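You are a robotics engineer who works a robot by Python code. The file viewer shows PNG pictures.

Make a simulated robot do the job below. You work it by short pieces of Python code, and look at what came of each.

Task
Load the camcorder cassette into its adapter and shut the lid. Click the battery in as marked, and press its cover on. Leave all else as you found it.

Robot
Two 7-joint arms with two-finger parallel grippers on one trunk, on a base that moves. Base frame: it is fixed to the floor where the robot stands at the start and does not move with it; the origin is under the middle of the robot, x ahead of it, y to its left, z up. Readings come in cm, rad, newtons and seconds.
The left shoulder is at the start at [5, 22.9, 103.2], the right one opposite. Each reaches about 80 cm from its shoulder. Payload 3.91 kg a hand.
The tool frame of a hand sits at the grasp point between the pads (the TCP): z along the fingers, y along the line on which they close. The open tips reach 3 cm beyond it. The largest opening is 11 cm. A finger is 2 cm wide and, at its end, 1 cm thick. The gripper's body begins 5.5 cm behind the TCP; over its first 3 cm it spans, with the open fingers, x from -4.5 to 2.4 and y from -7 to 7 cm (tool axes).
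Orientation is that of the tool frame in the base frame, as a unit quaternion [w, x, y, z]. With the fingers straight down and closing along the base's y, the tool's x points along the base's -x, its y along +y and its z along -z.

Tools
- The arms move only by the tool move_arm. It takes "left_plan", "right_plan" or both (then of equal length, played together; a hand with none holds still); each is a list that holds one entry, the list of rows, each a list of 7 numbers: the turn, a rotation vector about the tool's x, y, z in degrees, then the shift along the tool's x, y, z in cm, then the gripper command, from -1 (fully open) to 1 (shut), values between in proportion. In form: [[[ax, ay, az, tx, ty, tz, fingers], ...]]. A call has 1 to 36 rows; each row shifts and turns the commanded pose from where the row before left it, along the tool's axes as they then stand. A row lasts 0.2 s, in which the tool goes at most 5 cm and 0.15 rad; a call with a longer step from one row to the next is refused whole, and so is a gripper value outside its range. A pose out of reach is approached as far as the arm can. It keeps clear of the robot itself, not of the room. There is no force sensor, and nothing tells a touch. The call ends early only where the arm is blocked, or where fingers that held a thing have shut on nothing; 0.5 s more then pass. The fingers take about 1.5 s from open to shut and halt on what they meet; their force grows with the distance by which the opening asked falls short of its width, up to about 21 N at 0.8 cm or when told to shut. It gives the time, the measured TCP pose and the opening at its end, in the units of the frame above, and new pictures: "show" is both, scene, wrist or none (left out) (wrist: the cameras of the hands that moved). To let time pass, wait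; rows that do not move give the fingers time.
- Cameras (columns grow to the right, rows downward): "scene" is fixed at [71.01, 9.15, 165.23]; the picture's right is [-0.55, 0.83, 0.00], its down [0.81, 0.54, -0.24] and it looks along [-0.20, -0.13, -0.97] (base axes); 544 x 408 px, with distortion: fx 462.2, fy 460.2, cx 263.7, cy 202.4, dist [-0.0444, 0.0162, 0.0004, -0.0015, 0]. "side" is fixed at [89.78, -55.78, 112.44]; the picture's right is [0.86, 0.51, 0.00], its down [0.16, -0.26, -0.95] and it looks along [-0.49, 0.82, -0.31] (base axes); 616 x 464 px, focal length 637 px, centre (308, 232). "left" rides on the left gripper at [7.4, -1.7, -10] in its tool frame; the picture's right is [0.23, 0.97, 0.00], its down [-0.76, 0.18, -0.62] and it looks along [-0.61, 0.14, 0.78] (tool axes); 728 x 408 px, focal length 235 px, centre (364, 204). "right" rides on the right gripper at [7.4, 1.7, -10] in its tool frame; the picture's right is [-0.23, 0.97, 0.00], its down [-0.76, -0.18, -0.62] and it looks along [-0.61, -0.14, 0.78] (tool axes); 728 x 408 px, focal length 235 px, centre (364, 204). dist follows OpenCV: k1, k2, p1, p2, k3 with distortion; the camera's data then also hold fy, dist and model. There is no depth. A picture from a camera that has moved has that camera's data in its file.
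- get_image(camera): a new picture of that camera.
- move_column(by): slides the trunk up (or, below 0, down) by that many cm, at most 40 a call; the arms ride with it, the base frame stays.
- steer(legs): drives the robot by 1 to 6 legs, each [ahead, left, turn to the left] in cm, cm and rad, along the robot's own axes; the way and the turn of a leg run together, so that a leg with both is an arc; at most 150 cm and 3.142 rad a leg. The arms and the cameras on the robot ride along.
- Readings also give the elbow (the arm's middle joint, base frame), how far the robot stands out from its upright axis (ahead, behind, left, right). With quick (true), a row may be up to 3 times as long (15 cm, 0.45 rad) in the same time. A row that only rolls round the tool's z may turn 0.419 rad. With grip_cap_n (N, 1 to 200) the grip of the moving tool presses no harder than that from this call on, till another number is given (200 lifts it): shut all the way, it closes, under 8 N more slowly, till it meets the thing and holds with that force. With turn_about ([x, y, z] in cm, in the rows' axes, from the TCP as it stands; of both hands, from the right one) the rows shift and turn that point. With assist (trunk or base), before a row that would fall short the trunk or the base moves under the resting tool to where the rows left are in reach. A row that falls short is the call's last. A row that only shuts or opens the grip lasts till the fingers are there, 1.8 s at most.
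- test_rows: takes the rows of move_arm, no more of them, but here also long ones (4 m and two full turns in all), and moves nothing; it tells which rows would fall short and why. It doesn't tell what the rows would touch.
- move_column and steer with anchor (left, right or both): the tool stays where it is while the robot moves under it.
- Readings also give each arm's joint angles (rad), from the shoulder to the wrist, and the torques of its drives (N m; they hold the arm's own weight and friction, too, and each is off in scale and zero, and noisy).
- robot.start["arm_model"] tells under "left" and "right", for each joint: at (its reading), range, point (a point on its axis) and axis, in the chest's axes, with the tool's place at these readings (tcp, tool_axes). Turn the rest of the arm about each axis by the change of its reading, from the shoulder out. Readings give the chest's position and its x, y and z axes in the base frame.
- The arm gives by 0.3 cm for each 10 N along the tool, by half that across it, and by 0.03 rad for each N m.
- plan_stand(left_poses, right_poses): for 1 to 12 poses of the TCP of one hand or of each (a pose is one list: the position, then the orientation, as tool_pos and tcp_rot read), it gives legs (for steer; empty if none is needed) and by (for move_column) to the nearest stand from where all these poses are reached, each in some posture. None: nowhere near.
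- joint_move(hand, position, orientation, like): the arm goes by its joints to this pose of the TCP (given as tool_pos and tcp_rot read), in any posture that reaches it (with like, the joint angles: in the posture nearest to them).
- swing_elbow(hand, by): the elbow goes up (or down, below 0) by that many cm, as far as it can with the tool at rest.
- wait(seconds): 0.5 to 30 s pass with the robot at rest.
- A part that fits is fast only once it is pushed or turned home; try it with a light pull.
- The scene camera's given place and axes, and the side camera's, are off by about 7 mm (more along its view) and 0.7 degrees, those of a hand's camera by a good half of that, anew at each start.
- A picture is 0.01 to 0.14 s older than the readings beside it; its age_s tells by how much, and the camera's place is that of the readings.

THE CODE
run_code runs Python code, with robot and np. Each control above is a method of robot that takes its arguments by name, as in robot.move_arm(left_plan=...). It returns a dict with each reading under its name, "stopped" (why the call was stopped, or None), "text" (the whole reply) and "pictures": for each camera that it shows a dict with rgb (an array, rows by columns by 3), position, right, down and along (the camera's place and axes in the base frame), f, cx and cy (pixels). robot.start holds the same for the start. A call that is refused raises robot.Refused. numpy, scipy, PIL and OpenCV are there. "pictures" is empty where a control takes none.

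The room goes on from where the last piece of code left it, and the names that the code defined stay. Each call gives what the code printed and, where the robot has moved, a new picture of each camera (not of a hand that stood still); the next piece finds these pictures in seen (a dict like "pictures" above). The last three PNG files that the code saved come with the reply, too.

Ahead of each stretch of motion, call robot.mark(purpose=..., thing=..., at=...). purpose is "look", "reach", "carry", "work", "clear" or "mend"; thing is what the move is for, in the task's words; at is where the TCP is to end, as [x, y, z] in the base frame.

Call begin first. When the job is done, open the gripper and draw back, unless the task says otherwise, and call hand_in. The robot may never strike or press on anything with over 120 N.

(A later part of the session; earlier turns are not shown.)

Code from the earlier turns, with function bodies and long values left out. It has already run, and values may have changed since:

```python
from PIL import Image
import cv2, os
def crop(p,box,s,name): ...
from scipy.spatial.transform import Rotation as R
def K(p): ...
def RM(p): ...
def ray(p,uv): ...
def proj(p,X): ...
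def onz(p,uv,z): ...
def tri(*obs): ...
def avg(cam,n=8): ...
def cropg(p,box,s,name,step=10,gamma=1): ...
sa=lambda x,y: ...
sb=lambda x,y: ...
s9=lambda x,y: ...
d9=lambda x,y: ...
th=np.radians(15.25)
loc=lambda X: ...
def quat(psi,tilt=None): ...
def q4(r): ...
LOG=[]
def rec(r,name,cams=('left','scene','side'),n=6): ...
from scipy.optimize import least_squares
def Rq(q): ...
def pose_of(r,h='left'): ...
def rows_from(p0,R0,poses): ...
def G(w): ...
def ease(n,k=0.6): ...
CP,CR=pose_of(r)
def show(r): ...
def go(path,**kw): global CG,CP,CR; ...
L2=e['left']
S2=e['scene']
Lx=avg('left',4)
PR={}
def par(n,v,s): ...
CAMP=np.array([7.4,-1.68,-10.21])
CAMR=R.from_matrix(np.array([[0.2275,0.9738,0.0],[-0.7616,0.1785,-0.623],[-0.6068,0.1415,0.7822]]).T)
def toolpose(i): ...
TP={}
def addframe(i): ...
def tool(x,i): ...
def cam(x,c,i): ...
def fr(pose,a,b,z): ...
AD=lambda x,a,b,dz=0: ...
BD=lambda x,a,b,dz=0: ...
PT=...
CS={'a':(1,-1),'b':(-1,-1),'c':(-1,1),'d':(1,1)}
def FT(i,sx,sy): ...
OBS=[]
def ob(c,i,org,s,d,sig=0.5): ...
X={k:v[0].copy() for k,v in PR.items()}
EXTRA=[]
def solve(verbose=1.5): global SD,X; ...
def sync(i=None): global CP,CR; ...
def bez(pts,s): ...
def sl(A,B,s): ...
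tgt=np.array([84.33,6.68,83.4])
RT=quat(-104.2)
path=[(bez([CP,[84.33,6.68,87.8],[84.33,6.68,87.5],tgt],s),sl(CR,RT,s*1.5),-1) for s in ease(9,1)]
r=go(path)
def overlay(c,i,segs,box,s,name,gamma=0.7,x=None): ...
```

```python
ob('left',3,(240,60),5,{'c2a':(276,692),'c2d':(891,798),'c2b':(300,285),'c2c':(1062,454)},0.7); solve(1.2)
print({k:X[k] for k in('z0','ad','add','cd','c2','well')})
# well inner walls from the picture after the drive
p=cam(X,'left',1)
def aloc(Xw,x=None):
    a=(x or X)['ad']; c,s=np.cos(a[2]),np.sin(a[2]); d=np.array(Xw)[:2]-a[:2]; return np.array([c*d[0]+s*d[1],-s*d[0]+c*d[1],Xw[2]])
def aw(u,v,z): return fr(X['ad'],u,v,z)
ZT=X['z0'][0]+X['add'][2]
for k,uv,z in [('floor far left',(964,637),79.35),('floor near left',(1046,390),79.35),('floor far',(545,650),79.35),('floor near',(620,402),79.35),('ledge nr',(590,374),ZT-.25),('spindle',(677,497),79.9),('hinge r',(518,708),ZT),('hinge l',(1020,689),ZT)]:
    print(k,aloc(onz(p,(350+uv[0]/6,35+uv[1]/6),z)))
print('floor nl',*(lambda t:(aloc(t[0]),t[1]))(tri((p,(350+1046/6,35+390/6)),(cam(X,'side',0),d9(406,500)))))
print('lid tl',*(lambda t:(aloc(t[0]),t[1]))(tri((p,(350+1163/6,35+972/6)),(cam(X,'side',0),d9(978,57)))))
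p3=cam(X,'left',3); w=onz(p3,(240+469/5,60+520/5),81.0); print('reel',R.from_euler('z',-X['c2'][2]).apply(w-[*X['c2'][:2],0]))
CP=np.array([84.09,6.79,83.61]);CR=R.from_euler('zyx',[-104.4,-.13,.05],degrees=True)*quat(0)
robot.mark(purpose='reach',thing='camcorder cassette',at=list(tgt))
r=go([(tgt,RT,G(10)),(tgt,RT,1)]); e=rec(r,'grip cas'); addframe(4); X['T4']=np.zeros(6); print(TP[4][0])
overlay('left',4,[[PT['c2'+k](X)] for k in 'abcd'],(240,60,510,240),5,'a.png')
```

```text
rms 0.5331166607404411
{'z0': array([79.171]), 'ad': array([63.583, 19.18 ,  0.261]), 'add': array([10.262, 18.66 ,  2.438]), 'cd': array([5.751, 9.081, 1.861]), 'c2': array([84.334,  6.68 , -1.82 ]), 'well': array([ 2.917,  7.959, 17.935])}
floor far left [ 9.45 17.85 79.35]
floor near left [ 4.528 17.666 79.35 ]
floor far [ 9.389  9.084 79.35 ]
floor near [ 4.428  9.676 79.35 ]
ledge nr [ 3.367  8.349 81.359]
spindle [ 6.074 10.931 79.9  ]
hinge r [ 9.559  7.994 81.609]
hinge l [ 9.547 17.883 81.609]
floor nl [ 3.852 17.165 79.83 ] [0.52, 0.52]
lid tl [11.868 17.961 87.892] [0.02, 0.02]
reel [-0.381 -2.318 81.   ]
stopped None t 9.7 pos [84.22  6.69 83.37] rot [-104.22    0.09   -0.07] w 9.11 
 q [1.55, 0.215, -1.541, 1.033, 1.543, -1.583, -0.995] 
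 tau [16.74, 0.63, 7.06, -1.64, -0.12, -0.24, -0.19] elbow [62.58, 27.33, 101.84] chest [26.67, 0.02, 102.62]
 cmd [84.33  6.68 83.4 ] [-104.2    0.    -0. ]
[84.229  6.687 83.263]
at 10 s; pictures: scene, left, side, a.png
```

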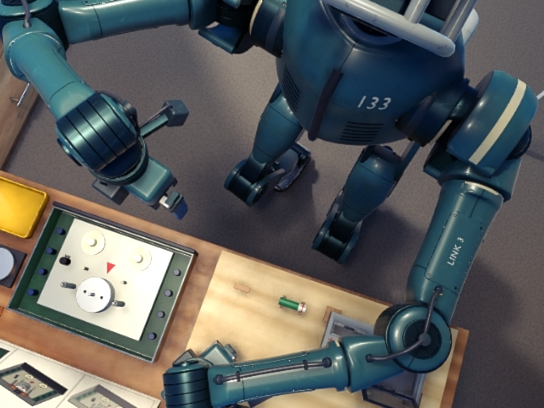

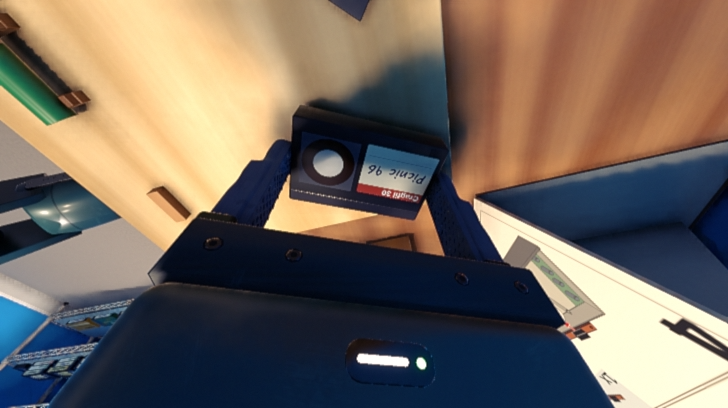

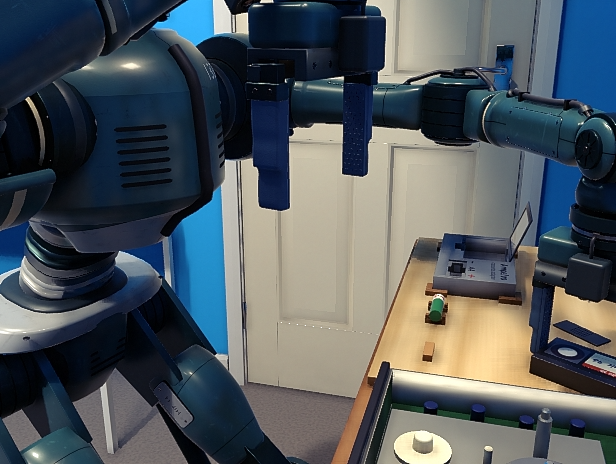

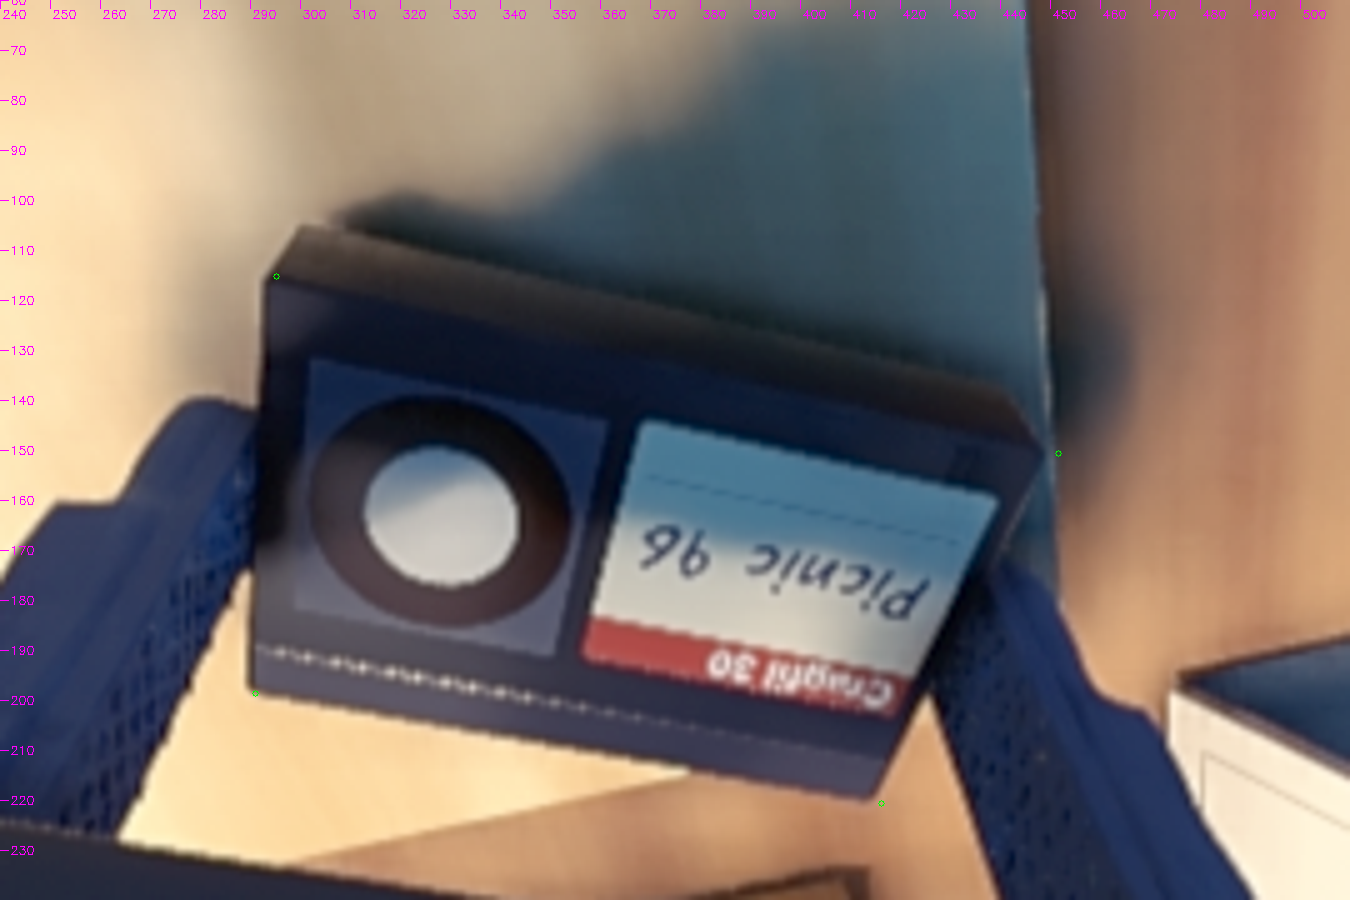

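```python
PSI=np.degrees(X['ad'][2]); n=22
end=aw(6.15,12.95,86.7)
ctrl=[CP,CP+[0,0,8],aw(4,-12,90),aw(4.5,0,90),aw(5.8,12.95,90),end]
path=[]
for k,s in enumerate(ease(n,0.7)):
    t=np.clip((k+1-1.5)/17,0,1); t=0.6*t+0.4*(3*t*t-2*t**3)
    path.append((bez(ctrl,s),quat(-104.2+(PSI+104.2)*t),1))
lid=np.array([aw(9.55+2.32*a,v,81.6+6.3*a) for a in np.linspace(0,1,15) for v in np.linspace(7.96,17.95,21)])
def boxd(Pts,p,Rr,lo,hi):
    q=Rr.inv().apply(Pts-p); return np.linalg.norm(np.maximum(np.maximum(np.array(lo)-q,q-np.array(hi)),0),axis=1).min()
for p,Rr,g in path: print(aloc(p),round(boxd(lid,p,Rr,[-2.9,-4.6,2.2],[2.9,4.6,4.2]),2),round(boxd(lid,p,Rr,[-1.2,-6.6,-6],[1.2,6.6,3]),2))
rows=rows_from(CP,CR,path); print(np.abs(np.array(rows)).max(0))
t=robot.test_rows(left_plan=[rows])['text'];print(t)
if 'every row' in t:
    robot.mark(purpose='carry',thing='camcorder cassette',at=list(aw(6.22,12.95,84.7)))
    r=go(path); e=rec(r,'above well'); addframe(5); X['T5']=np.zeros(6); print(TP[5][0],aloc(TP[5][0]))
    overlay('left',5,[[PT[k](X)] for k in ('nr','nl','fr','wnr','wnl','n1','n2','plus','minus','recnr','recnl','recfl','recfr')],(240,30,510,240),5,'a.png')
    overlay('left',5,[[PT[k](X)] for k in ('nr','nl','fr','wnr','wnl','n1','n2','plus','minus','recnr','recnl','recfl','recfr')],(100,0,320,200),6,'b.png')
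    cropg(e['side'],(420,160,545,290),8,'c.png')
```

```text
[ 16.772 -17.421  84.084] 21.04 21.12
[ 16.589 -17.334  84.973] 20.93 21.23
[ 16.173 -17.117  85.954] 20.82 21.51
[ 15.47  -16.701  86.923] 20.64 21.72
[ 14.475 -16.018  87.801] 20.38 21.87
[ 13.235 -15.011  88.536] 19.96 21.68
[ 11.841 -13.636  89.104] 18.61 20.29
[ 10.406 -11.878  89.505] 16.11 17.72
[ 9.045 -9.748 89.757] 13.3 14.4
[ 7.857 -7.293 89.884] 10.45 10.93
[ 6.907 -4.591 89.909] 7.74 7.48
[ 6.222 -1.75  89.855] 5.65 4.35
[ 5.795  1.105 89.732] 3.91 2.21
[ 5.588  3.839 89.546] 1.49 1.61
[ 5.546  6.327 89.299] 0.96 2.22
[ 5.611  8.461 88.99 ] 1.18 2.7
[ 5.728 10.17  88.625] 1.32 3.08
[ 5.857 11.428 88.215] 1.42 3.36
[ 5.97  12.255 87.782] 1.34 3.34
[ 6.057 12.715 87.359] 1.11 3.11
[ 6.116 12.91  86.984] 0.91 2.92
[ 6.15 12.95 86.7 ] 0.8 2.8
[0.    0.    8.393 2.811 2.194 0.98  1.   ]
every row is in reach
stopped None t 14.4 pos [66.32 33.23 86.53] rot [15.06   0.015  0.114] w 9.11 
 q [1.595, 1.272, -1.501, 2.004, 1.614, -1.653, 1.0] 
 tau [9.4, -0.18, 8.07, -2.04, -0.16, -0.17, -0.17] elbow [42.87, 51.86, 103.17] chest [26.67, 0.02, 102.65]
 cmd [66.176 33.279 86.7  ] [14.98  0.   -0.  ]
[66.335 33.224 86.549] [ 6.289 12.855 86.549]
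at 14 s; pictures: scene, left, side, a.png, b.png, c.png
```

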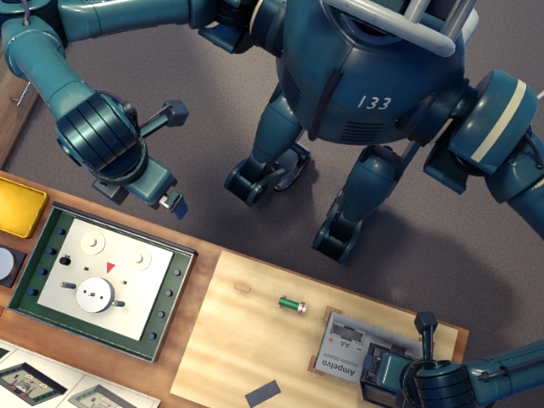

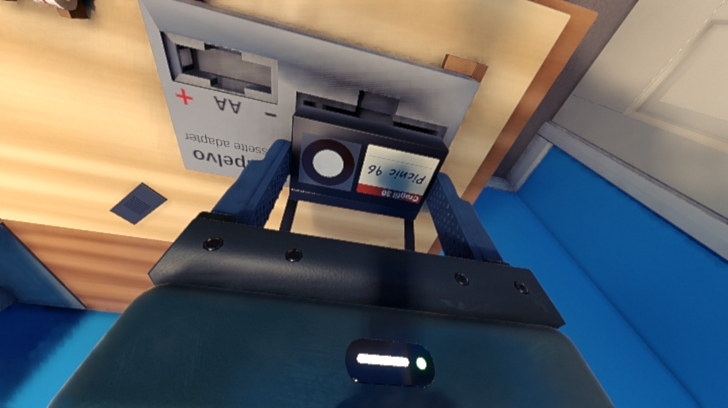

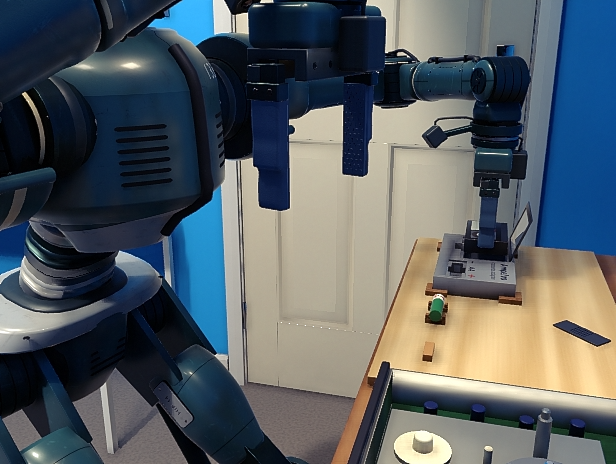

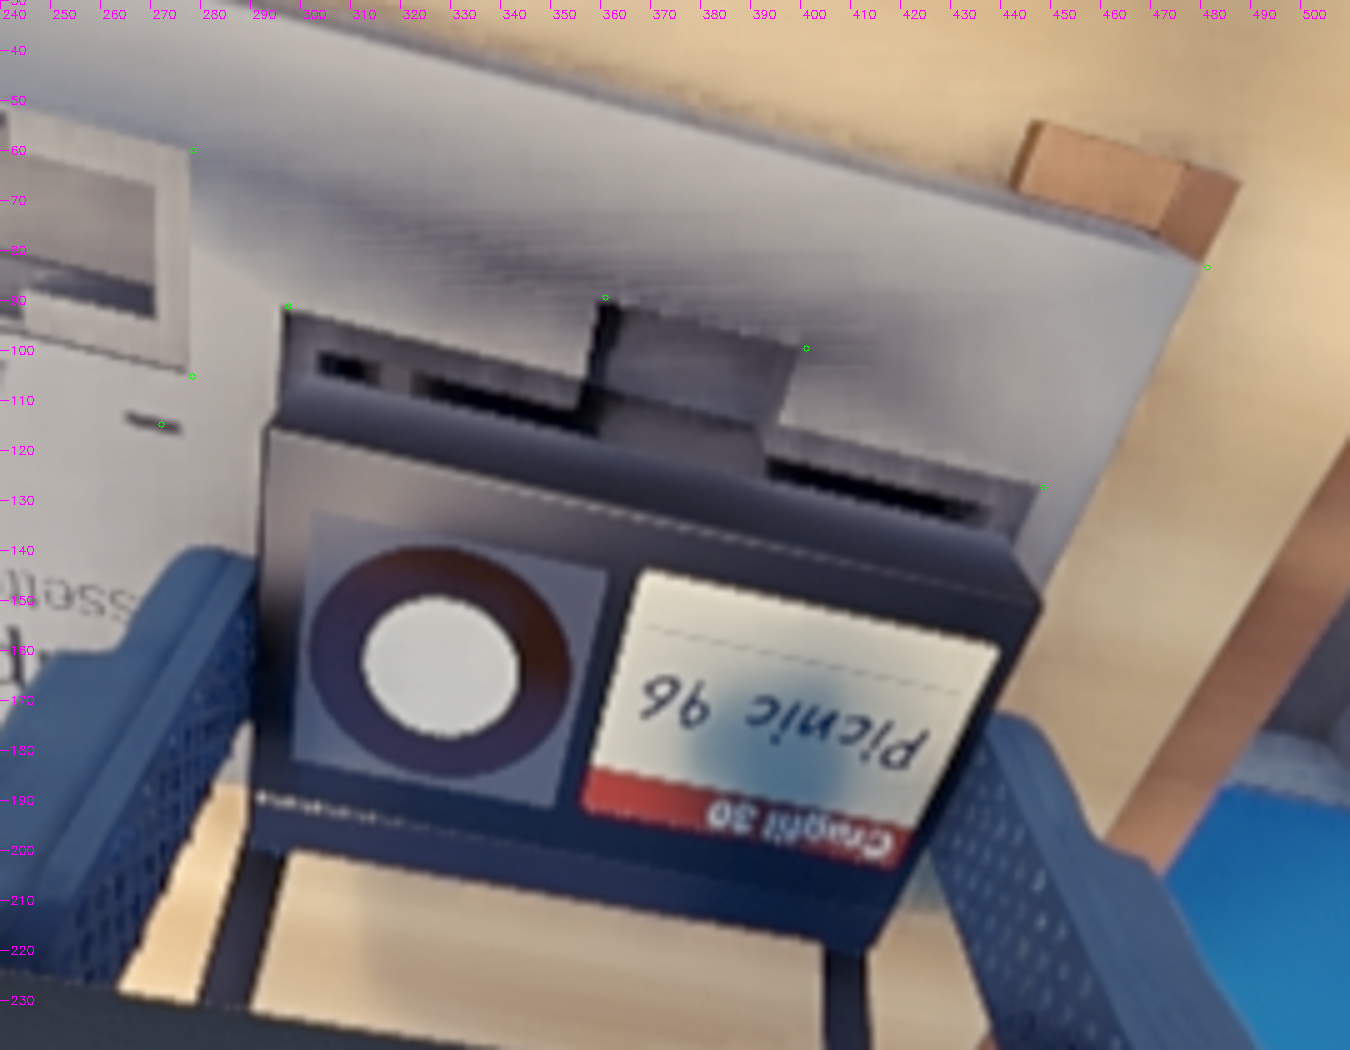

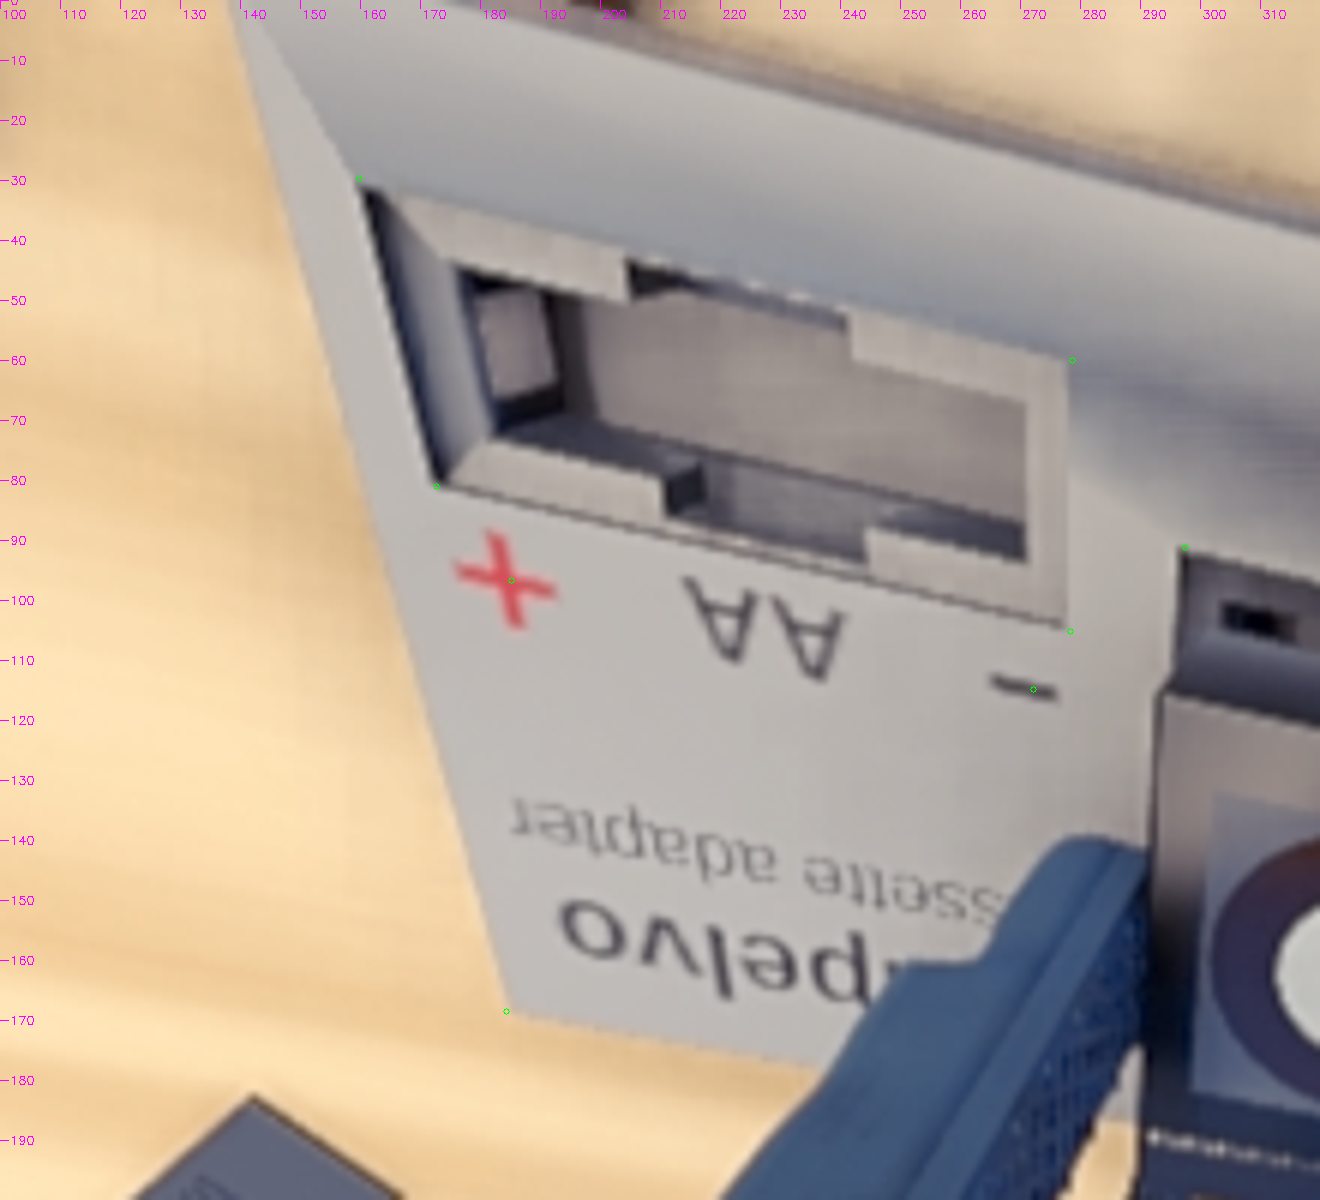

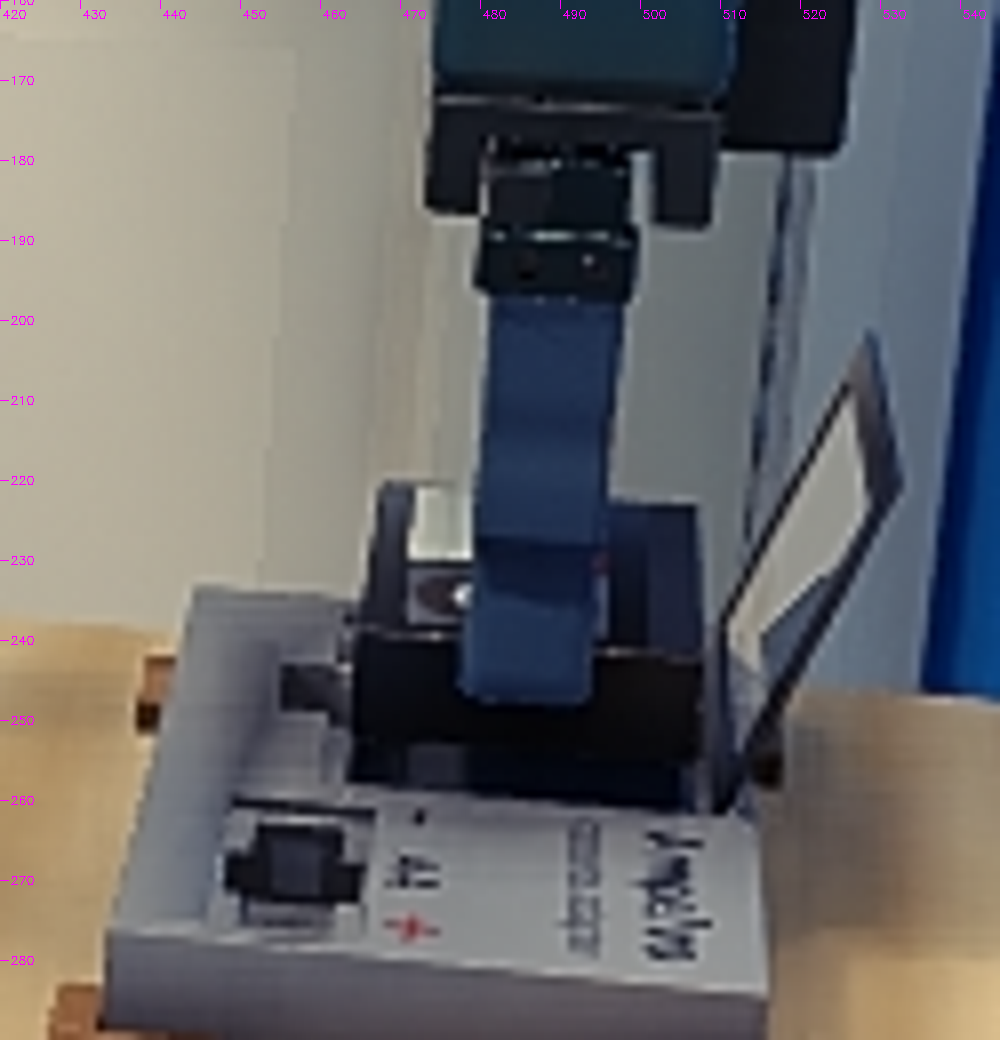

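```python
par('bay',[2.77,3.8,1.55,5.2,.2],[.3,.3,.3,.3,.1])
for nm,(a,b) in {'nr':(-1,-1),'nl':(-1,1),'fl':(1,1),'fr':(1,-1)}.items():
    PT['bay'+nm]=lambda x,a=a,b=b:AD(x,x['bay'][0]+a*x['bay'][2]/2,x['bay'][1]+b*x['bay'][3]/2,-x['bay'][4])
EXTRA.append(lambda x:(x['bay'][:2]-x['rec'][:2])/.02)
ob('left',5,(240,30),5,{'wnr':(283,309),'wnl':(1039,488),'n1':(599,298),'n2':(799,346),'nl':(1202,263)})
ob('left',5,(100,0),6,{'recnr':(359,183),'recnl':(1069,360),'recfl':(1067,627),'recfr':(435,485),'plus':(505,580),'minus':(1024,687),'fr':(506,1011),'baynr':(453,262),'baynl':(1028,402),'bayfl':(1028,563),'bayfr':(490,439),'cova':(254,1093)})
ob('left',1,(350,35),6,{'baynr':(176,311),'baynl':(487,295),'bayfl':(476,385),'bayfr':(176,398)},0.7)
par('ch',[0,0,2.25,0,0],[.3,.05,.3,.03,.01])
def CH(x,i,a,b,h=0):
    p,Rr=tool(x,i); c=x['ch']; return p+Rr.apply(c[:3]+R.from_rotvec([0,c[3],c[4]]).apply([-a*x['cd'][0]/2,b*x['cd'][1]/2,h*x['cd'][2]]))
for nm,(a,b) in CS.items():
    PT['h5'+nm]=lambda x,a=a,b=b:CH(x,5,a,b);PT['h5'+nm+'0']=lambda x,a=a,b=b:CH(x,5,a,b,1)
ob('left',5,(240,30),5,{'h5b':(264,425),'h5c':(1044,602),'h5d':(874,951),'h5a':(246,843)},0.6)
ob('side',5,(420,160),8,{'h5b':(356,628),'h5a':(704,658),'h5d':(698,506),'h5c':(379,480),'h5b0':(352,735)},0.6)
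solve(1.0)
for k in ('left','z0','ad','add','cd','well','notch','rec','bay','covd','cov','fing','ch','T5'): print(k,X[k],'+-',SD[k])
ZT=X['z0'][0]+X['add'][2]
print('tool',aloc(tool(X,5)[0]),'cas',[aloc(PT['h5'+k+'0'](X)) for k in 'abcd'])
p=cam(X,'left',5)
for uv in [(319,349),(980,500),(768,455)]: print(aloc(onz(p,(240+uv[0]/5,30+uv[1]/5),ZT-.2)))
cropg(p,(285,80,385,135),13,'a.png',gamma=0.5); cropg(cam(X,'left',1),(430,80,555,165),10,'b.png',gamma=0.8)
```

```text
rms 0.5302070891094678
('scene', 2, 'c2b') [-0.309  1.015]
left [-0.042 -0.084 -0.518 -0.002  0.001  0.003] +- [0.04  0.053 0.085 0.003 0.002 0.002]
z0 [79.152] +- [0.074]
ad [63.598 19.153  0.263] +- [0.044 0.045 0.002]
add [10.259 18.645  2.459] +- [0.044 0.059 0.046]
cd [5.748 9.07  1.877] +- [0.023 0.03  0.032]
well [ 2.95   7.953 17.937] +- [0.026 0.04  0.058]
notch [ 1.97  11.689 14.24 ] +- [0.025 0.045 0.049]
rec [2.758 3.789 2.482 6.092] +- [0.025 0.03  0.024 0.03 ]
bay [2.766 3.794 1.48  5.16  0.265] +- [0.027 0.032 0.026 0.033 0.044]
covd [2.339 5.983 0.167] +- [0.046 0.047 0.046]
cov [82.246 16.91   1.058] +- [0.049 0.05  0.008]
fing [0.959 3.005 0.09 ] +- [0.014 0.049 0.019]
ch [ 0.014 -0.017  2.22  -0.003 -0.001] +- [0.033 0.022 0.07  0.009 0.004]
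T5 [-0.015  0.017  0.028 -0.    -0.    -0.   ] +- [0.043 0.048 0.046 0.001 0.001 0.001]
tool [ 6.288 12.897 86.576] cas [array([ 9.151,  8.35 , 82.48 ]), array([ 3.403,  8.356, 82.462]), array([ 3.412, 17.426, 82.479]), array([ 9.16 , 17.42 , 82.497])]
[ 3.396  8.373 81.412]
[ 3.353 17.326 81.412]
[ 3.411 14.307 81.412]
at 14 s; pictures: a.png, b.png
```

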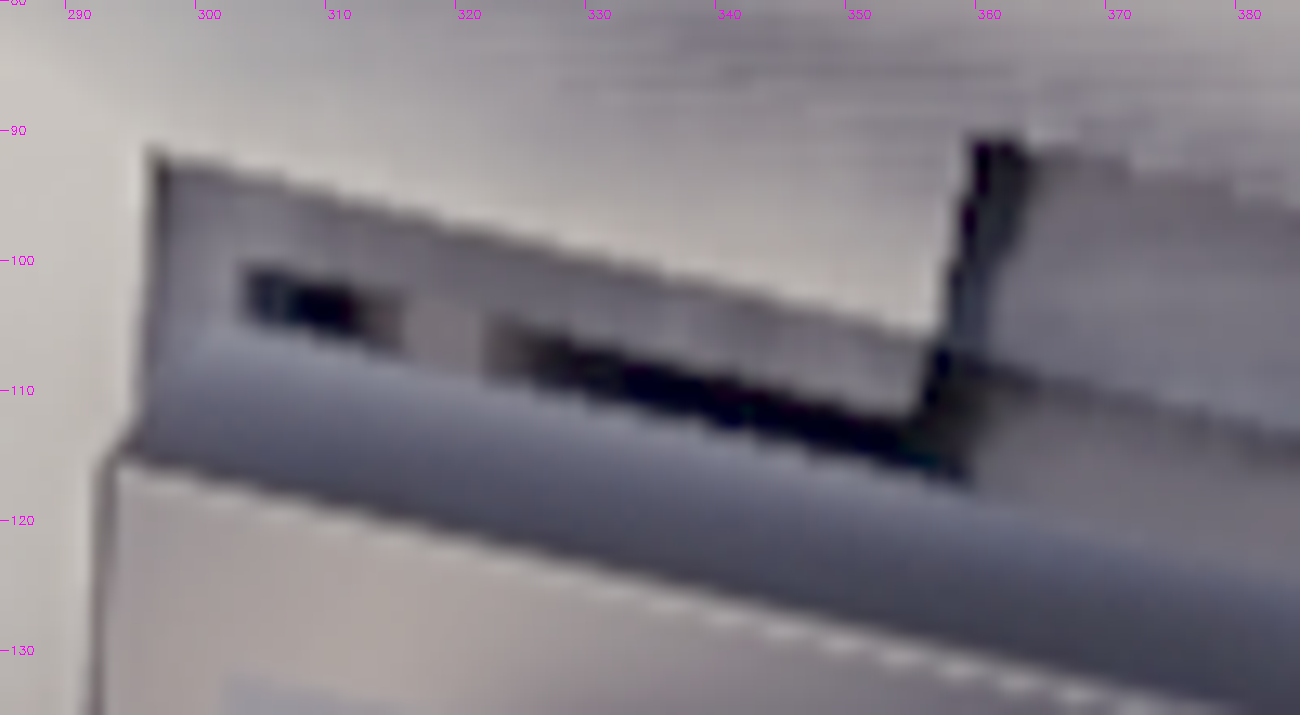

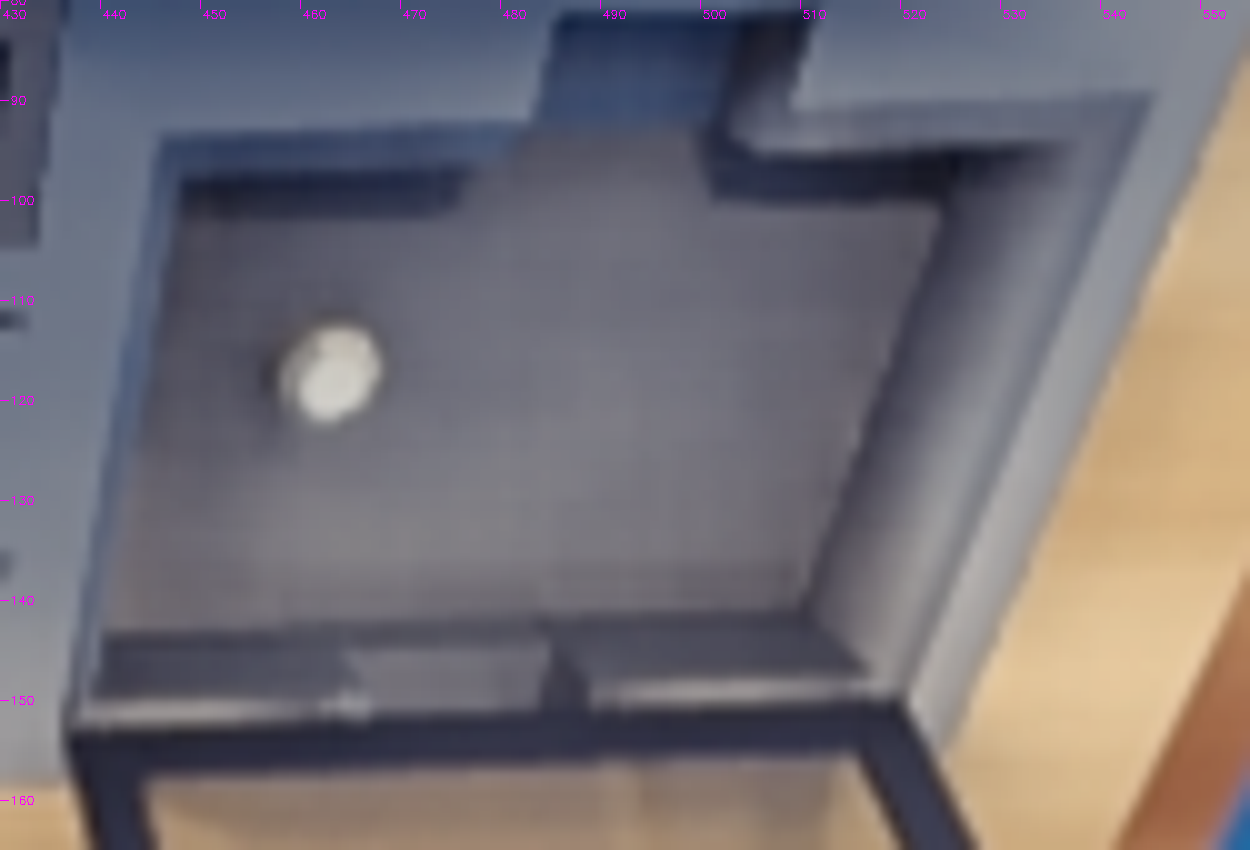

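```python
def fin(r,name):
    e=rec(r,name); i=len(LOG)-1; addframe(i); X['T%d'%i]=np.zeros(6); print('frame',i,'est',TP[i][0],'local',aloc(TP[i][0]),'cmd local',aloc(CP)); return i
def line(p1,n,R1=None,g=None,k=0.8):
    R1=R1 or CR; g=CG if g is None else g
    return [(CP+(np.array(p1)-CP)*s,sl(CR,R1,s),g) for s in ease(n,k)]
APT=lambda:[[PT[k](X)] for k in ('nr','nl','fr','wnr','wnl','n1','n2','plus','minus','recnr','recnl','recfl','recfr')]
end=aw(6.2,12.99,84.8)
robot.mark(purpose='carry',thing='camcorder cassette',at=list(end))
r=go(line(end,5)); i=fin(r,'in well')
overlay('left',i,APT()+[[CH(X,i,a,b)] for a,b in CS.values()],(240,30,510,240),5,'a.png'); cropg(LOG[i]['side'],(420,180,545,290),8,'c.png')
```

```text
stopped None t 15.6 pos [66.3  33.14 85.55] rot [14.818  0.    -0.   ] w 9.11 
 q [1.569, 1.274, -1.508, 2.002, 1.599, -1.625, 0.993] 
 tau [3.12, -0.45, 3.18, -2.3, -0.8, 0.65, -0.15] elbow [42.62, 51.67, 102.92] chest [26.47, -0.17, 102.76]
 cmd [66.21  33.307 84.8  ] [14.98  0.   -0.  ]
frame 6 est [66.375 33.202 85.548] local [ 6.332 12.846 85.548] cmd local [ 6.2  12.99 84.8 ]
at 16 s; pictures: scene, left, side, a.png, c.png
```

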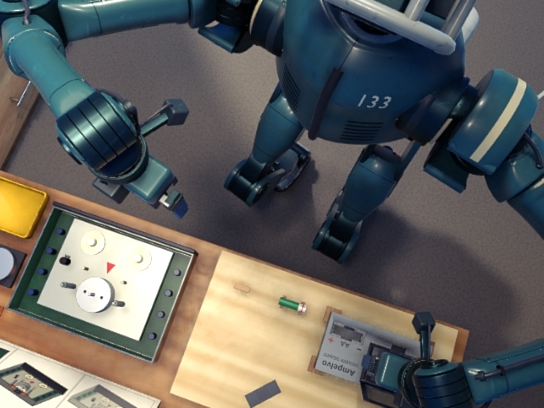

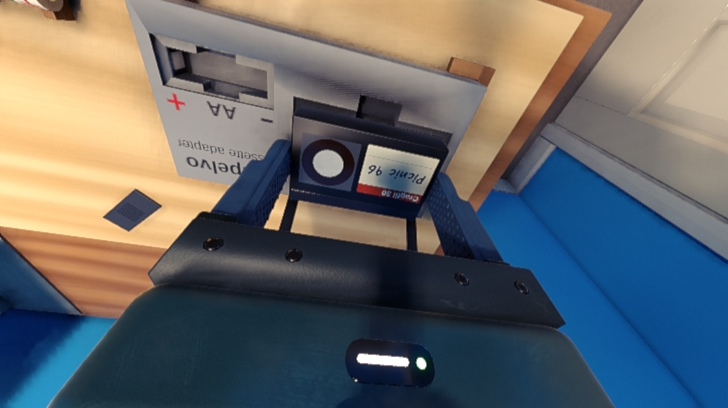

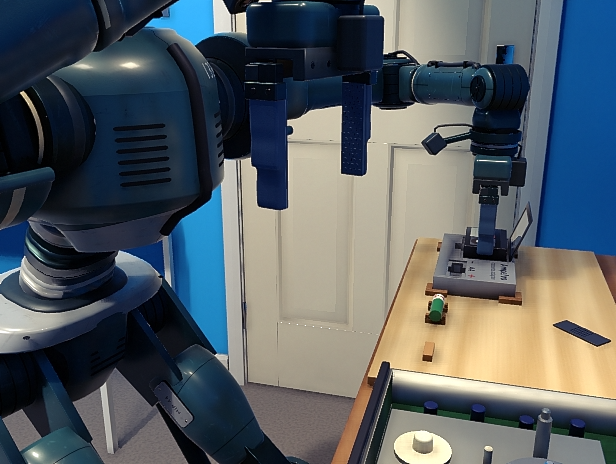

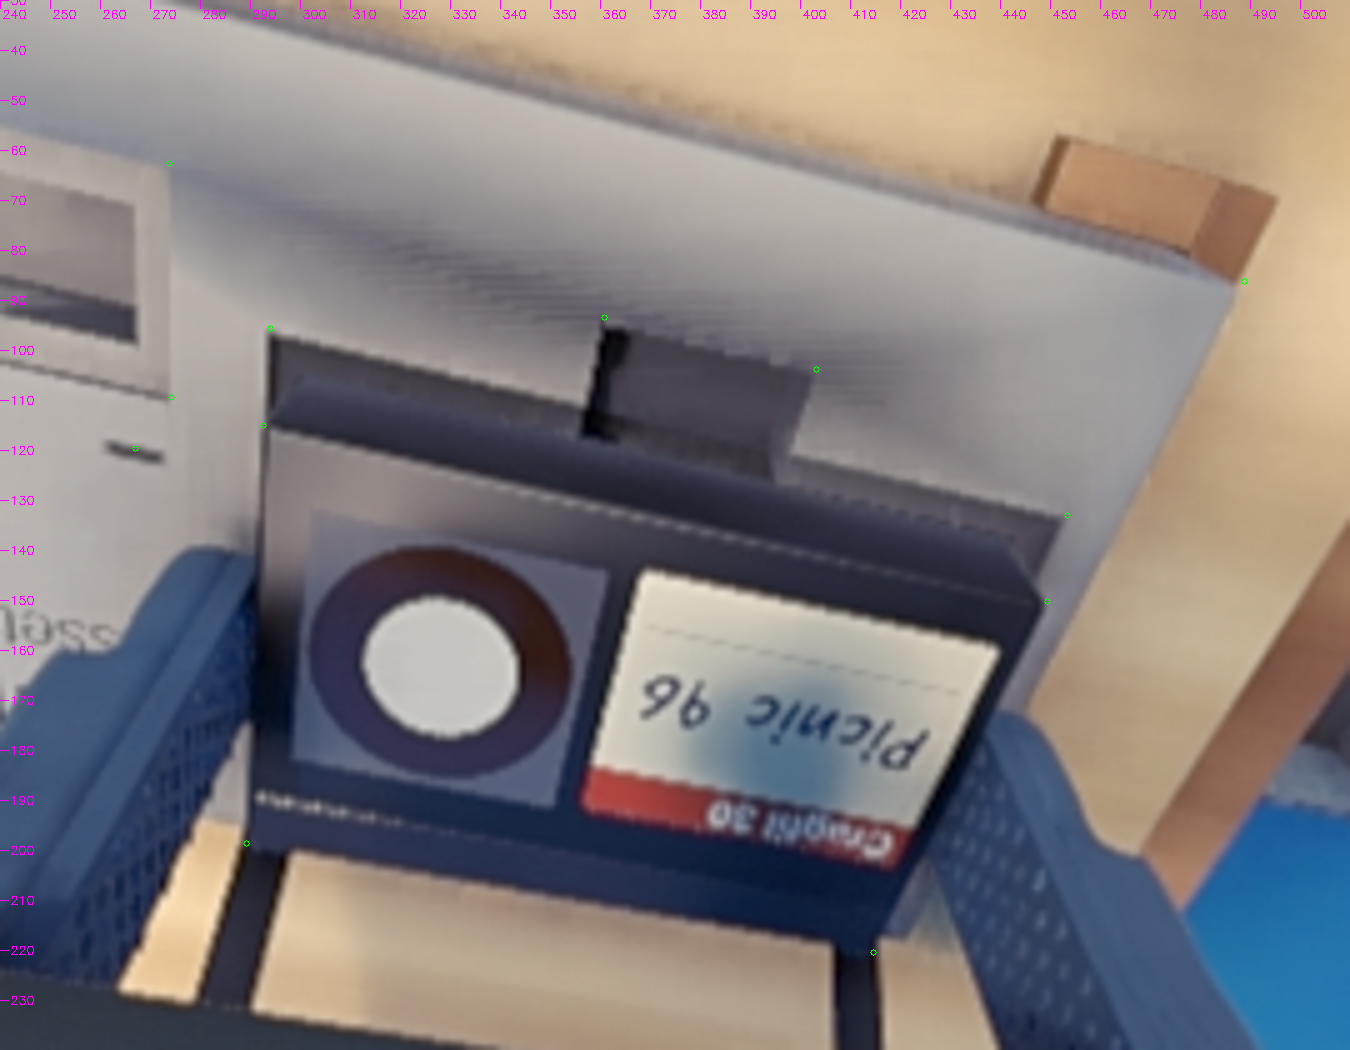

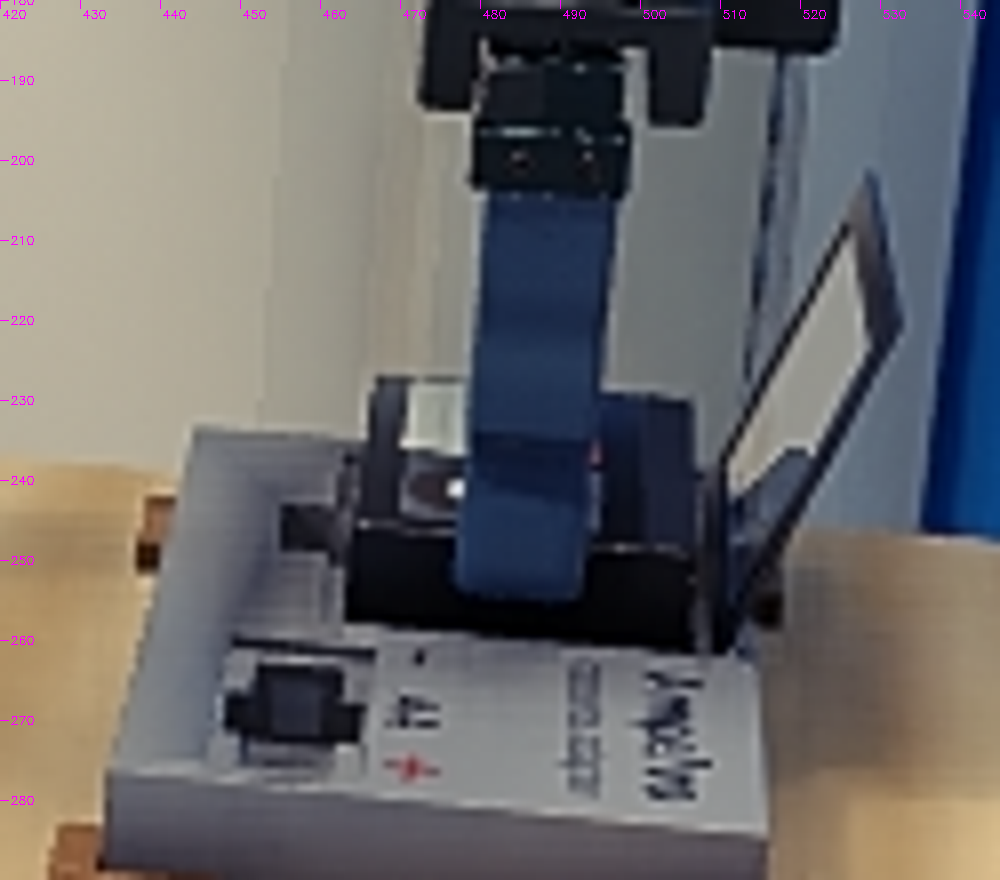

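```python
AM=robot.start['arm_model']['left']
def fk(q):
    T=R.identity();t=np.zeros(3);ax=[];pt=[]
    for j in range(7):
        a=T.apply(AM['axis'][j]);p=T.apply(AM['point'][j])+t;ax.append(a);pt.append(p)
        Q=R.from_rotvec(a*(q[j]-AM['at'][j]));t=Q.apply(t-p)+p;T=Q*T
    tcp=T.apply(AM['tcp'])+t
    J=np.array([np.r_[np.cross(a,(tcp-p)/100),a] for a,p in zip(ax,pt)]).T
    return tcp,T,J
def wrench(r,r0):
    J=fk(r['left_joint angles'])[2]; d=np.array(r['left_joint torques'])-r0['left_joint torques']; W=1/np.array([.3,.3,.2,.2,.05,.05,.05])
    w=np.linalg.lstsq(J.T*W[:,None],-d*W,rcond=None)[0]; Rz=R.from_euler('z',-X['ad'][2]); F,M=Rz.apply(w[:3]),Rz.apply(w[3:]); print('F(u,v,z)',F,'M',M); return F,M
F,M=wrench(LOG[6]['r'],LOG[5]['r']); h=-.041
print('contact u,v',100*(h*F[0]-M[1])/F[2],100*(M[0]+h*F[1])/F[2])
ob('left',6,(240,30),5,{'wnr':(267,332),'wnl':(1064,517),'n1':(601,323),'n2':(813,371),'nl':(1237,284),'minus':(135,452),'recnl':(169,169),'recfl':(170,400),'baynl':(135,206),'bayfl':(137,345)})
solve(1.0)
for k in ('ad','well','ch','T6'): print(k,X[k])
print([aloc(CH(X,6,a,b,1)) for a,b in CS.values()],aloc(tool(X,6)[0]))
```

```text
F(u,v,z) [-2.122  0.71  20.076] M [ 0.215  0.576 -0.022]
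contact u,v -2.4333010719467953 0.9259556315727527
rms 0.521133597024024
('scene', 2, 'c2b') [-0.304  1.029]
ad [63.608 19.154  0.263]
well [ 2.95   7.945 17.936]
ch [ 0.019 -0.016  2.212 -0.002 -0.001]
T6 [-0.04  -0.001  0.022  0.     0.    -0.001]
[array([ 9.128,  8.295, 81.49 ]), array([ 3.378,  8.311, 81.478]), array([ 3.403, 17.38 , 81.471]), array([ 9.152, 17.365, 81.482])] [ 6.281 12.857 85.57 ]
at 16 s; pictures: none, as the robot has not moved
```

```python
end=aw(6.34,13.05,84.85)
robot.mark(purpose='mend',thing='camcorder cassette',at=list(end))
path=[(aw(6.2,12.99,85.4),CR,1),(aw(6.34,13.05,85.72),CR,1),(aw(6.35,13.05,85.68),CR,1),(aw(6.35,13.05,85.5),CR,1),(aw(6.34,13.05,85.2),CR,1),(end,CR,1)]
r=go(path); i=fin(r,'in well 2'); F,M=wrench(r,LOG[5]['r']);print('contact u,v',100*(h*F[0]-M[1])/F[2],100*(M[0]+h*F[1])/F[2])
overlay('left',i,APT()+[[CH(X,i,a,b)] for a,b in CS.values()],(240,30,510,240),5,'a.png'); cropg(LOG[i]['side'],(420,180,545,290),8,'c.png')
```

```text
stopped None t 17.1 pos [66.39 33.29 84.81] rot [15.061  0.    -0.   ] w 9.11 
 q [1.553, 1.278, -1.511, 2.005, 1.581, -1.613, 0.993] 
 tau [8.97, 1.49, 8.18, -1.63, -0.15, -0.18, -0.18] elbow [42.95, 51.9, 102.49] chest [26.46, 0.02, 102.7]
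 cmd [66.342 33.402 84.85 ] [14.98  0.   -0.  ]
frame 7 est [66.455 33.365 84.828] local [ 6.439 12.984 84.828] cmd local [ 6.34 13.05 84.85]
F(u,v,z) [ 5.057 -4.48   0.452] M [0.851 0.948 0.014]
contact u,v -255.52406337992622 228.90925807623927
at 17 s; pictures: scene, left, side, a.png, c.png
```

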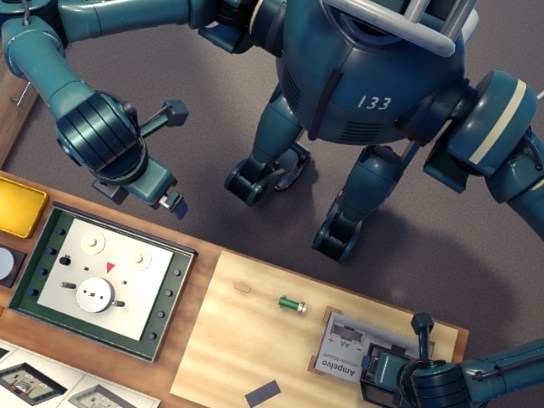

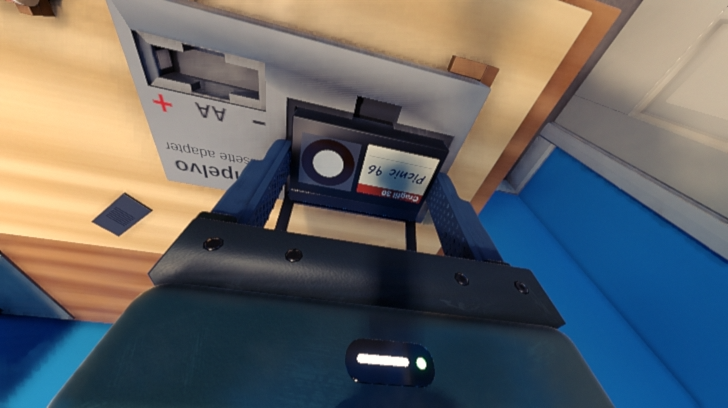

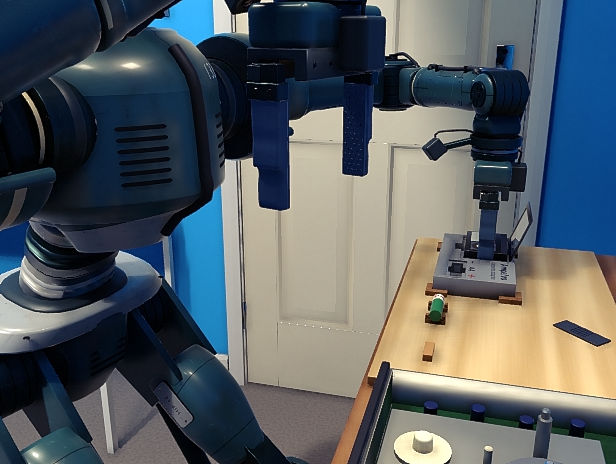

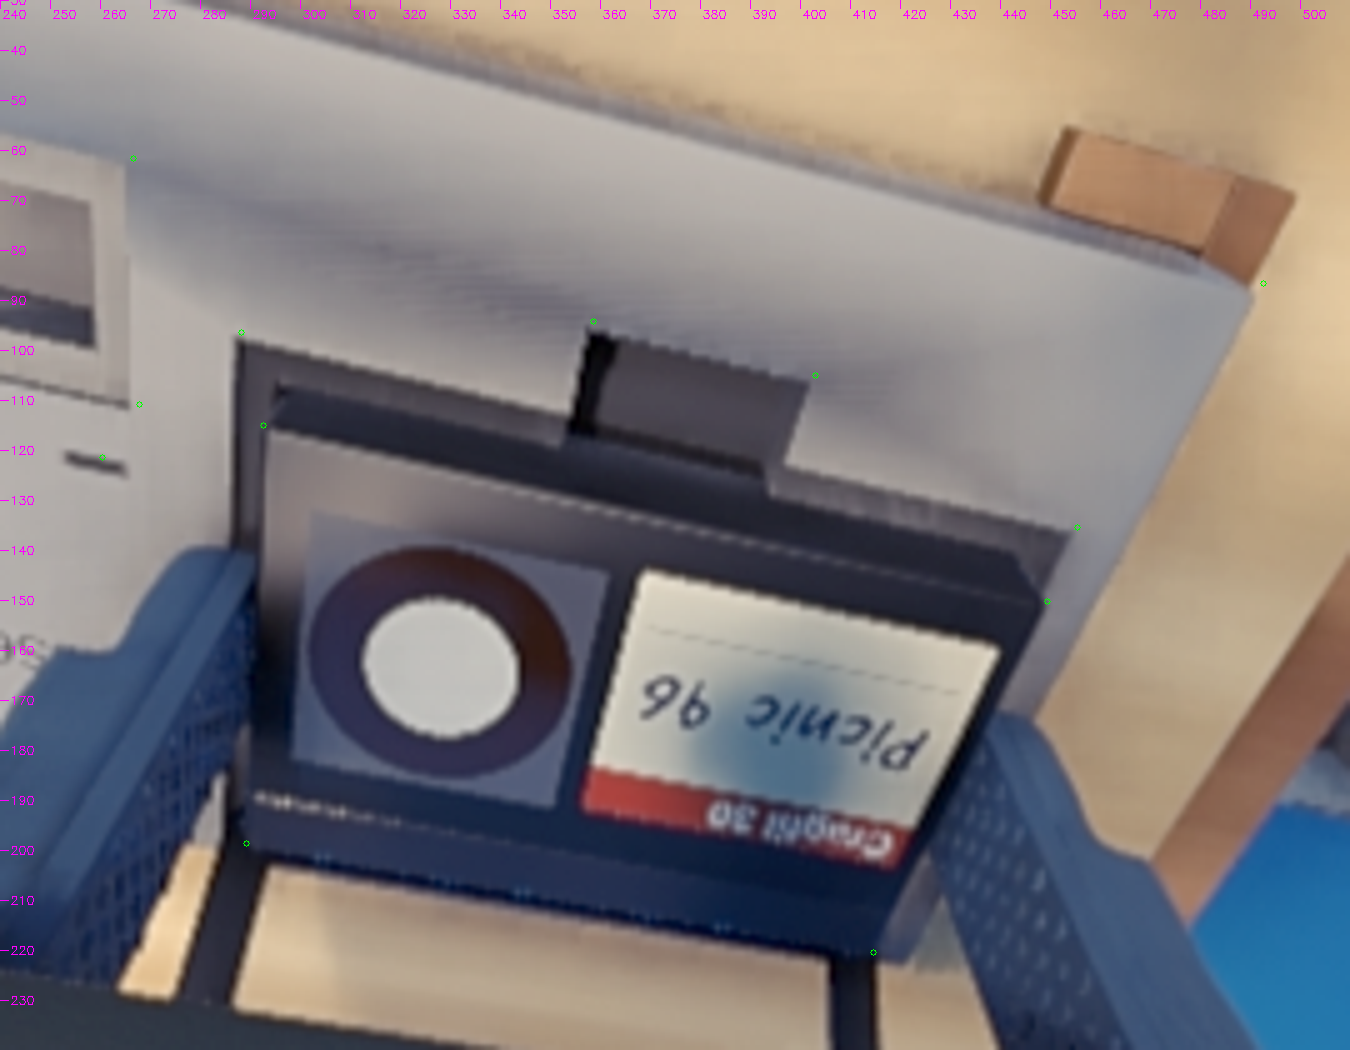

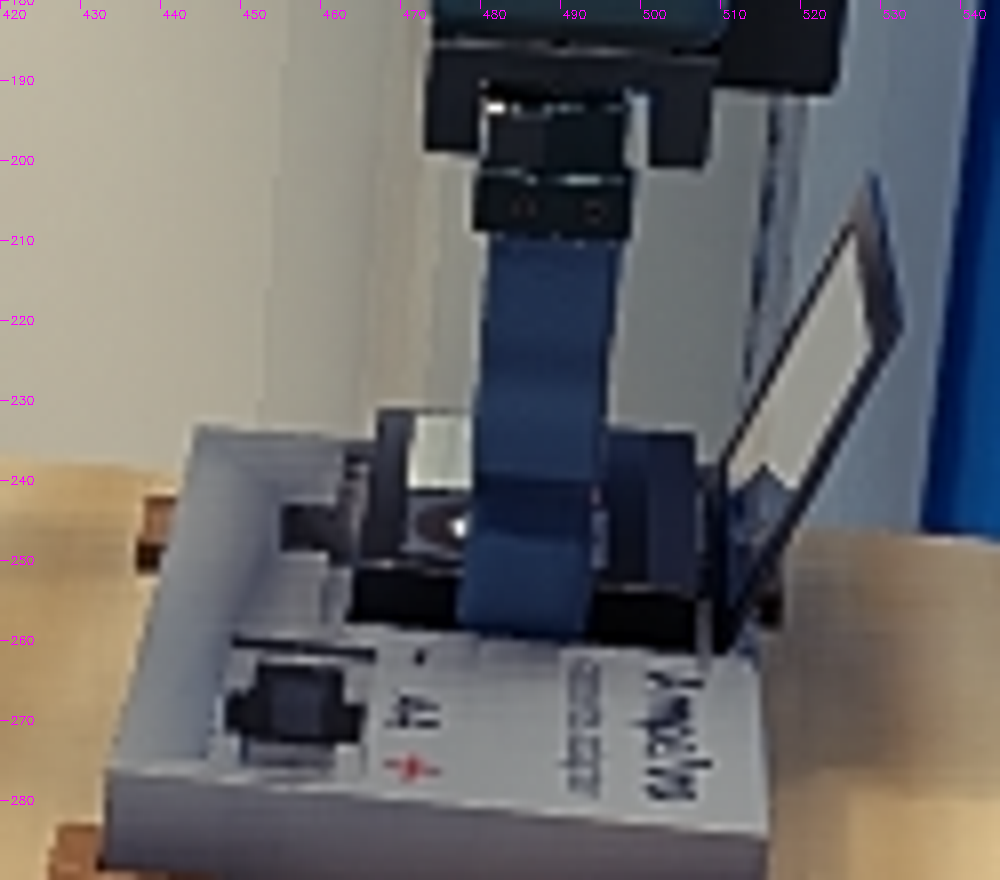

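```python
end=aw(6.34,13.05,84.74)
robot.mark(purpose='clear',thing='camcorder cassette',at=list(end))
r=go([(end,CR,1),(end,CR,G(9.7))]); i=fin(r,'released')
overlay('left',i,APT()+[[aw(6.4+a*2.875,12.95+b*4.535,81.4)] for a,b in CS.values()],(240,30,510,240),5,'a.png'); cropg(LOG[i]['side'],(420,180,545,290),8,'c.png')
```

```text
stopped None t 17.8 pos [66.36 33.23 84.74] rot [15.061  0.    -0.   ] w 9.73 
 q [1.55, 1.276, -1.513, 2.004, 1.58, -1.609, 0.993] 
 tau [8.61, 1.44, 7.69, -1.55, -0.07, -0.23, -0.18] elbow [42.95, 51.9, 102.49] chest [26.46, 0.01, 102.71]
 cmd [66.342 33.402 84.74 ] [14.98  0.   -0.  ]
frame 8 est [66.306 33.345 84.607] local [ 6.291 13.004 84.607] cmd local [ 6.34 13.05 84.74]
at 18 s; pictures: scene, left, side, a.png, c.png
```

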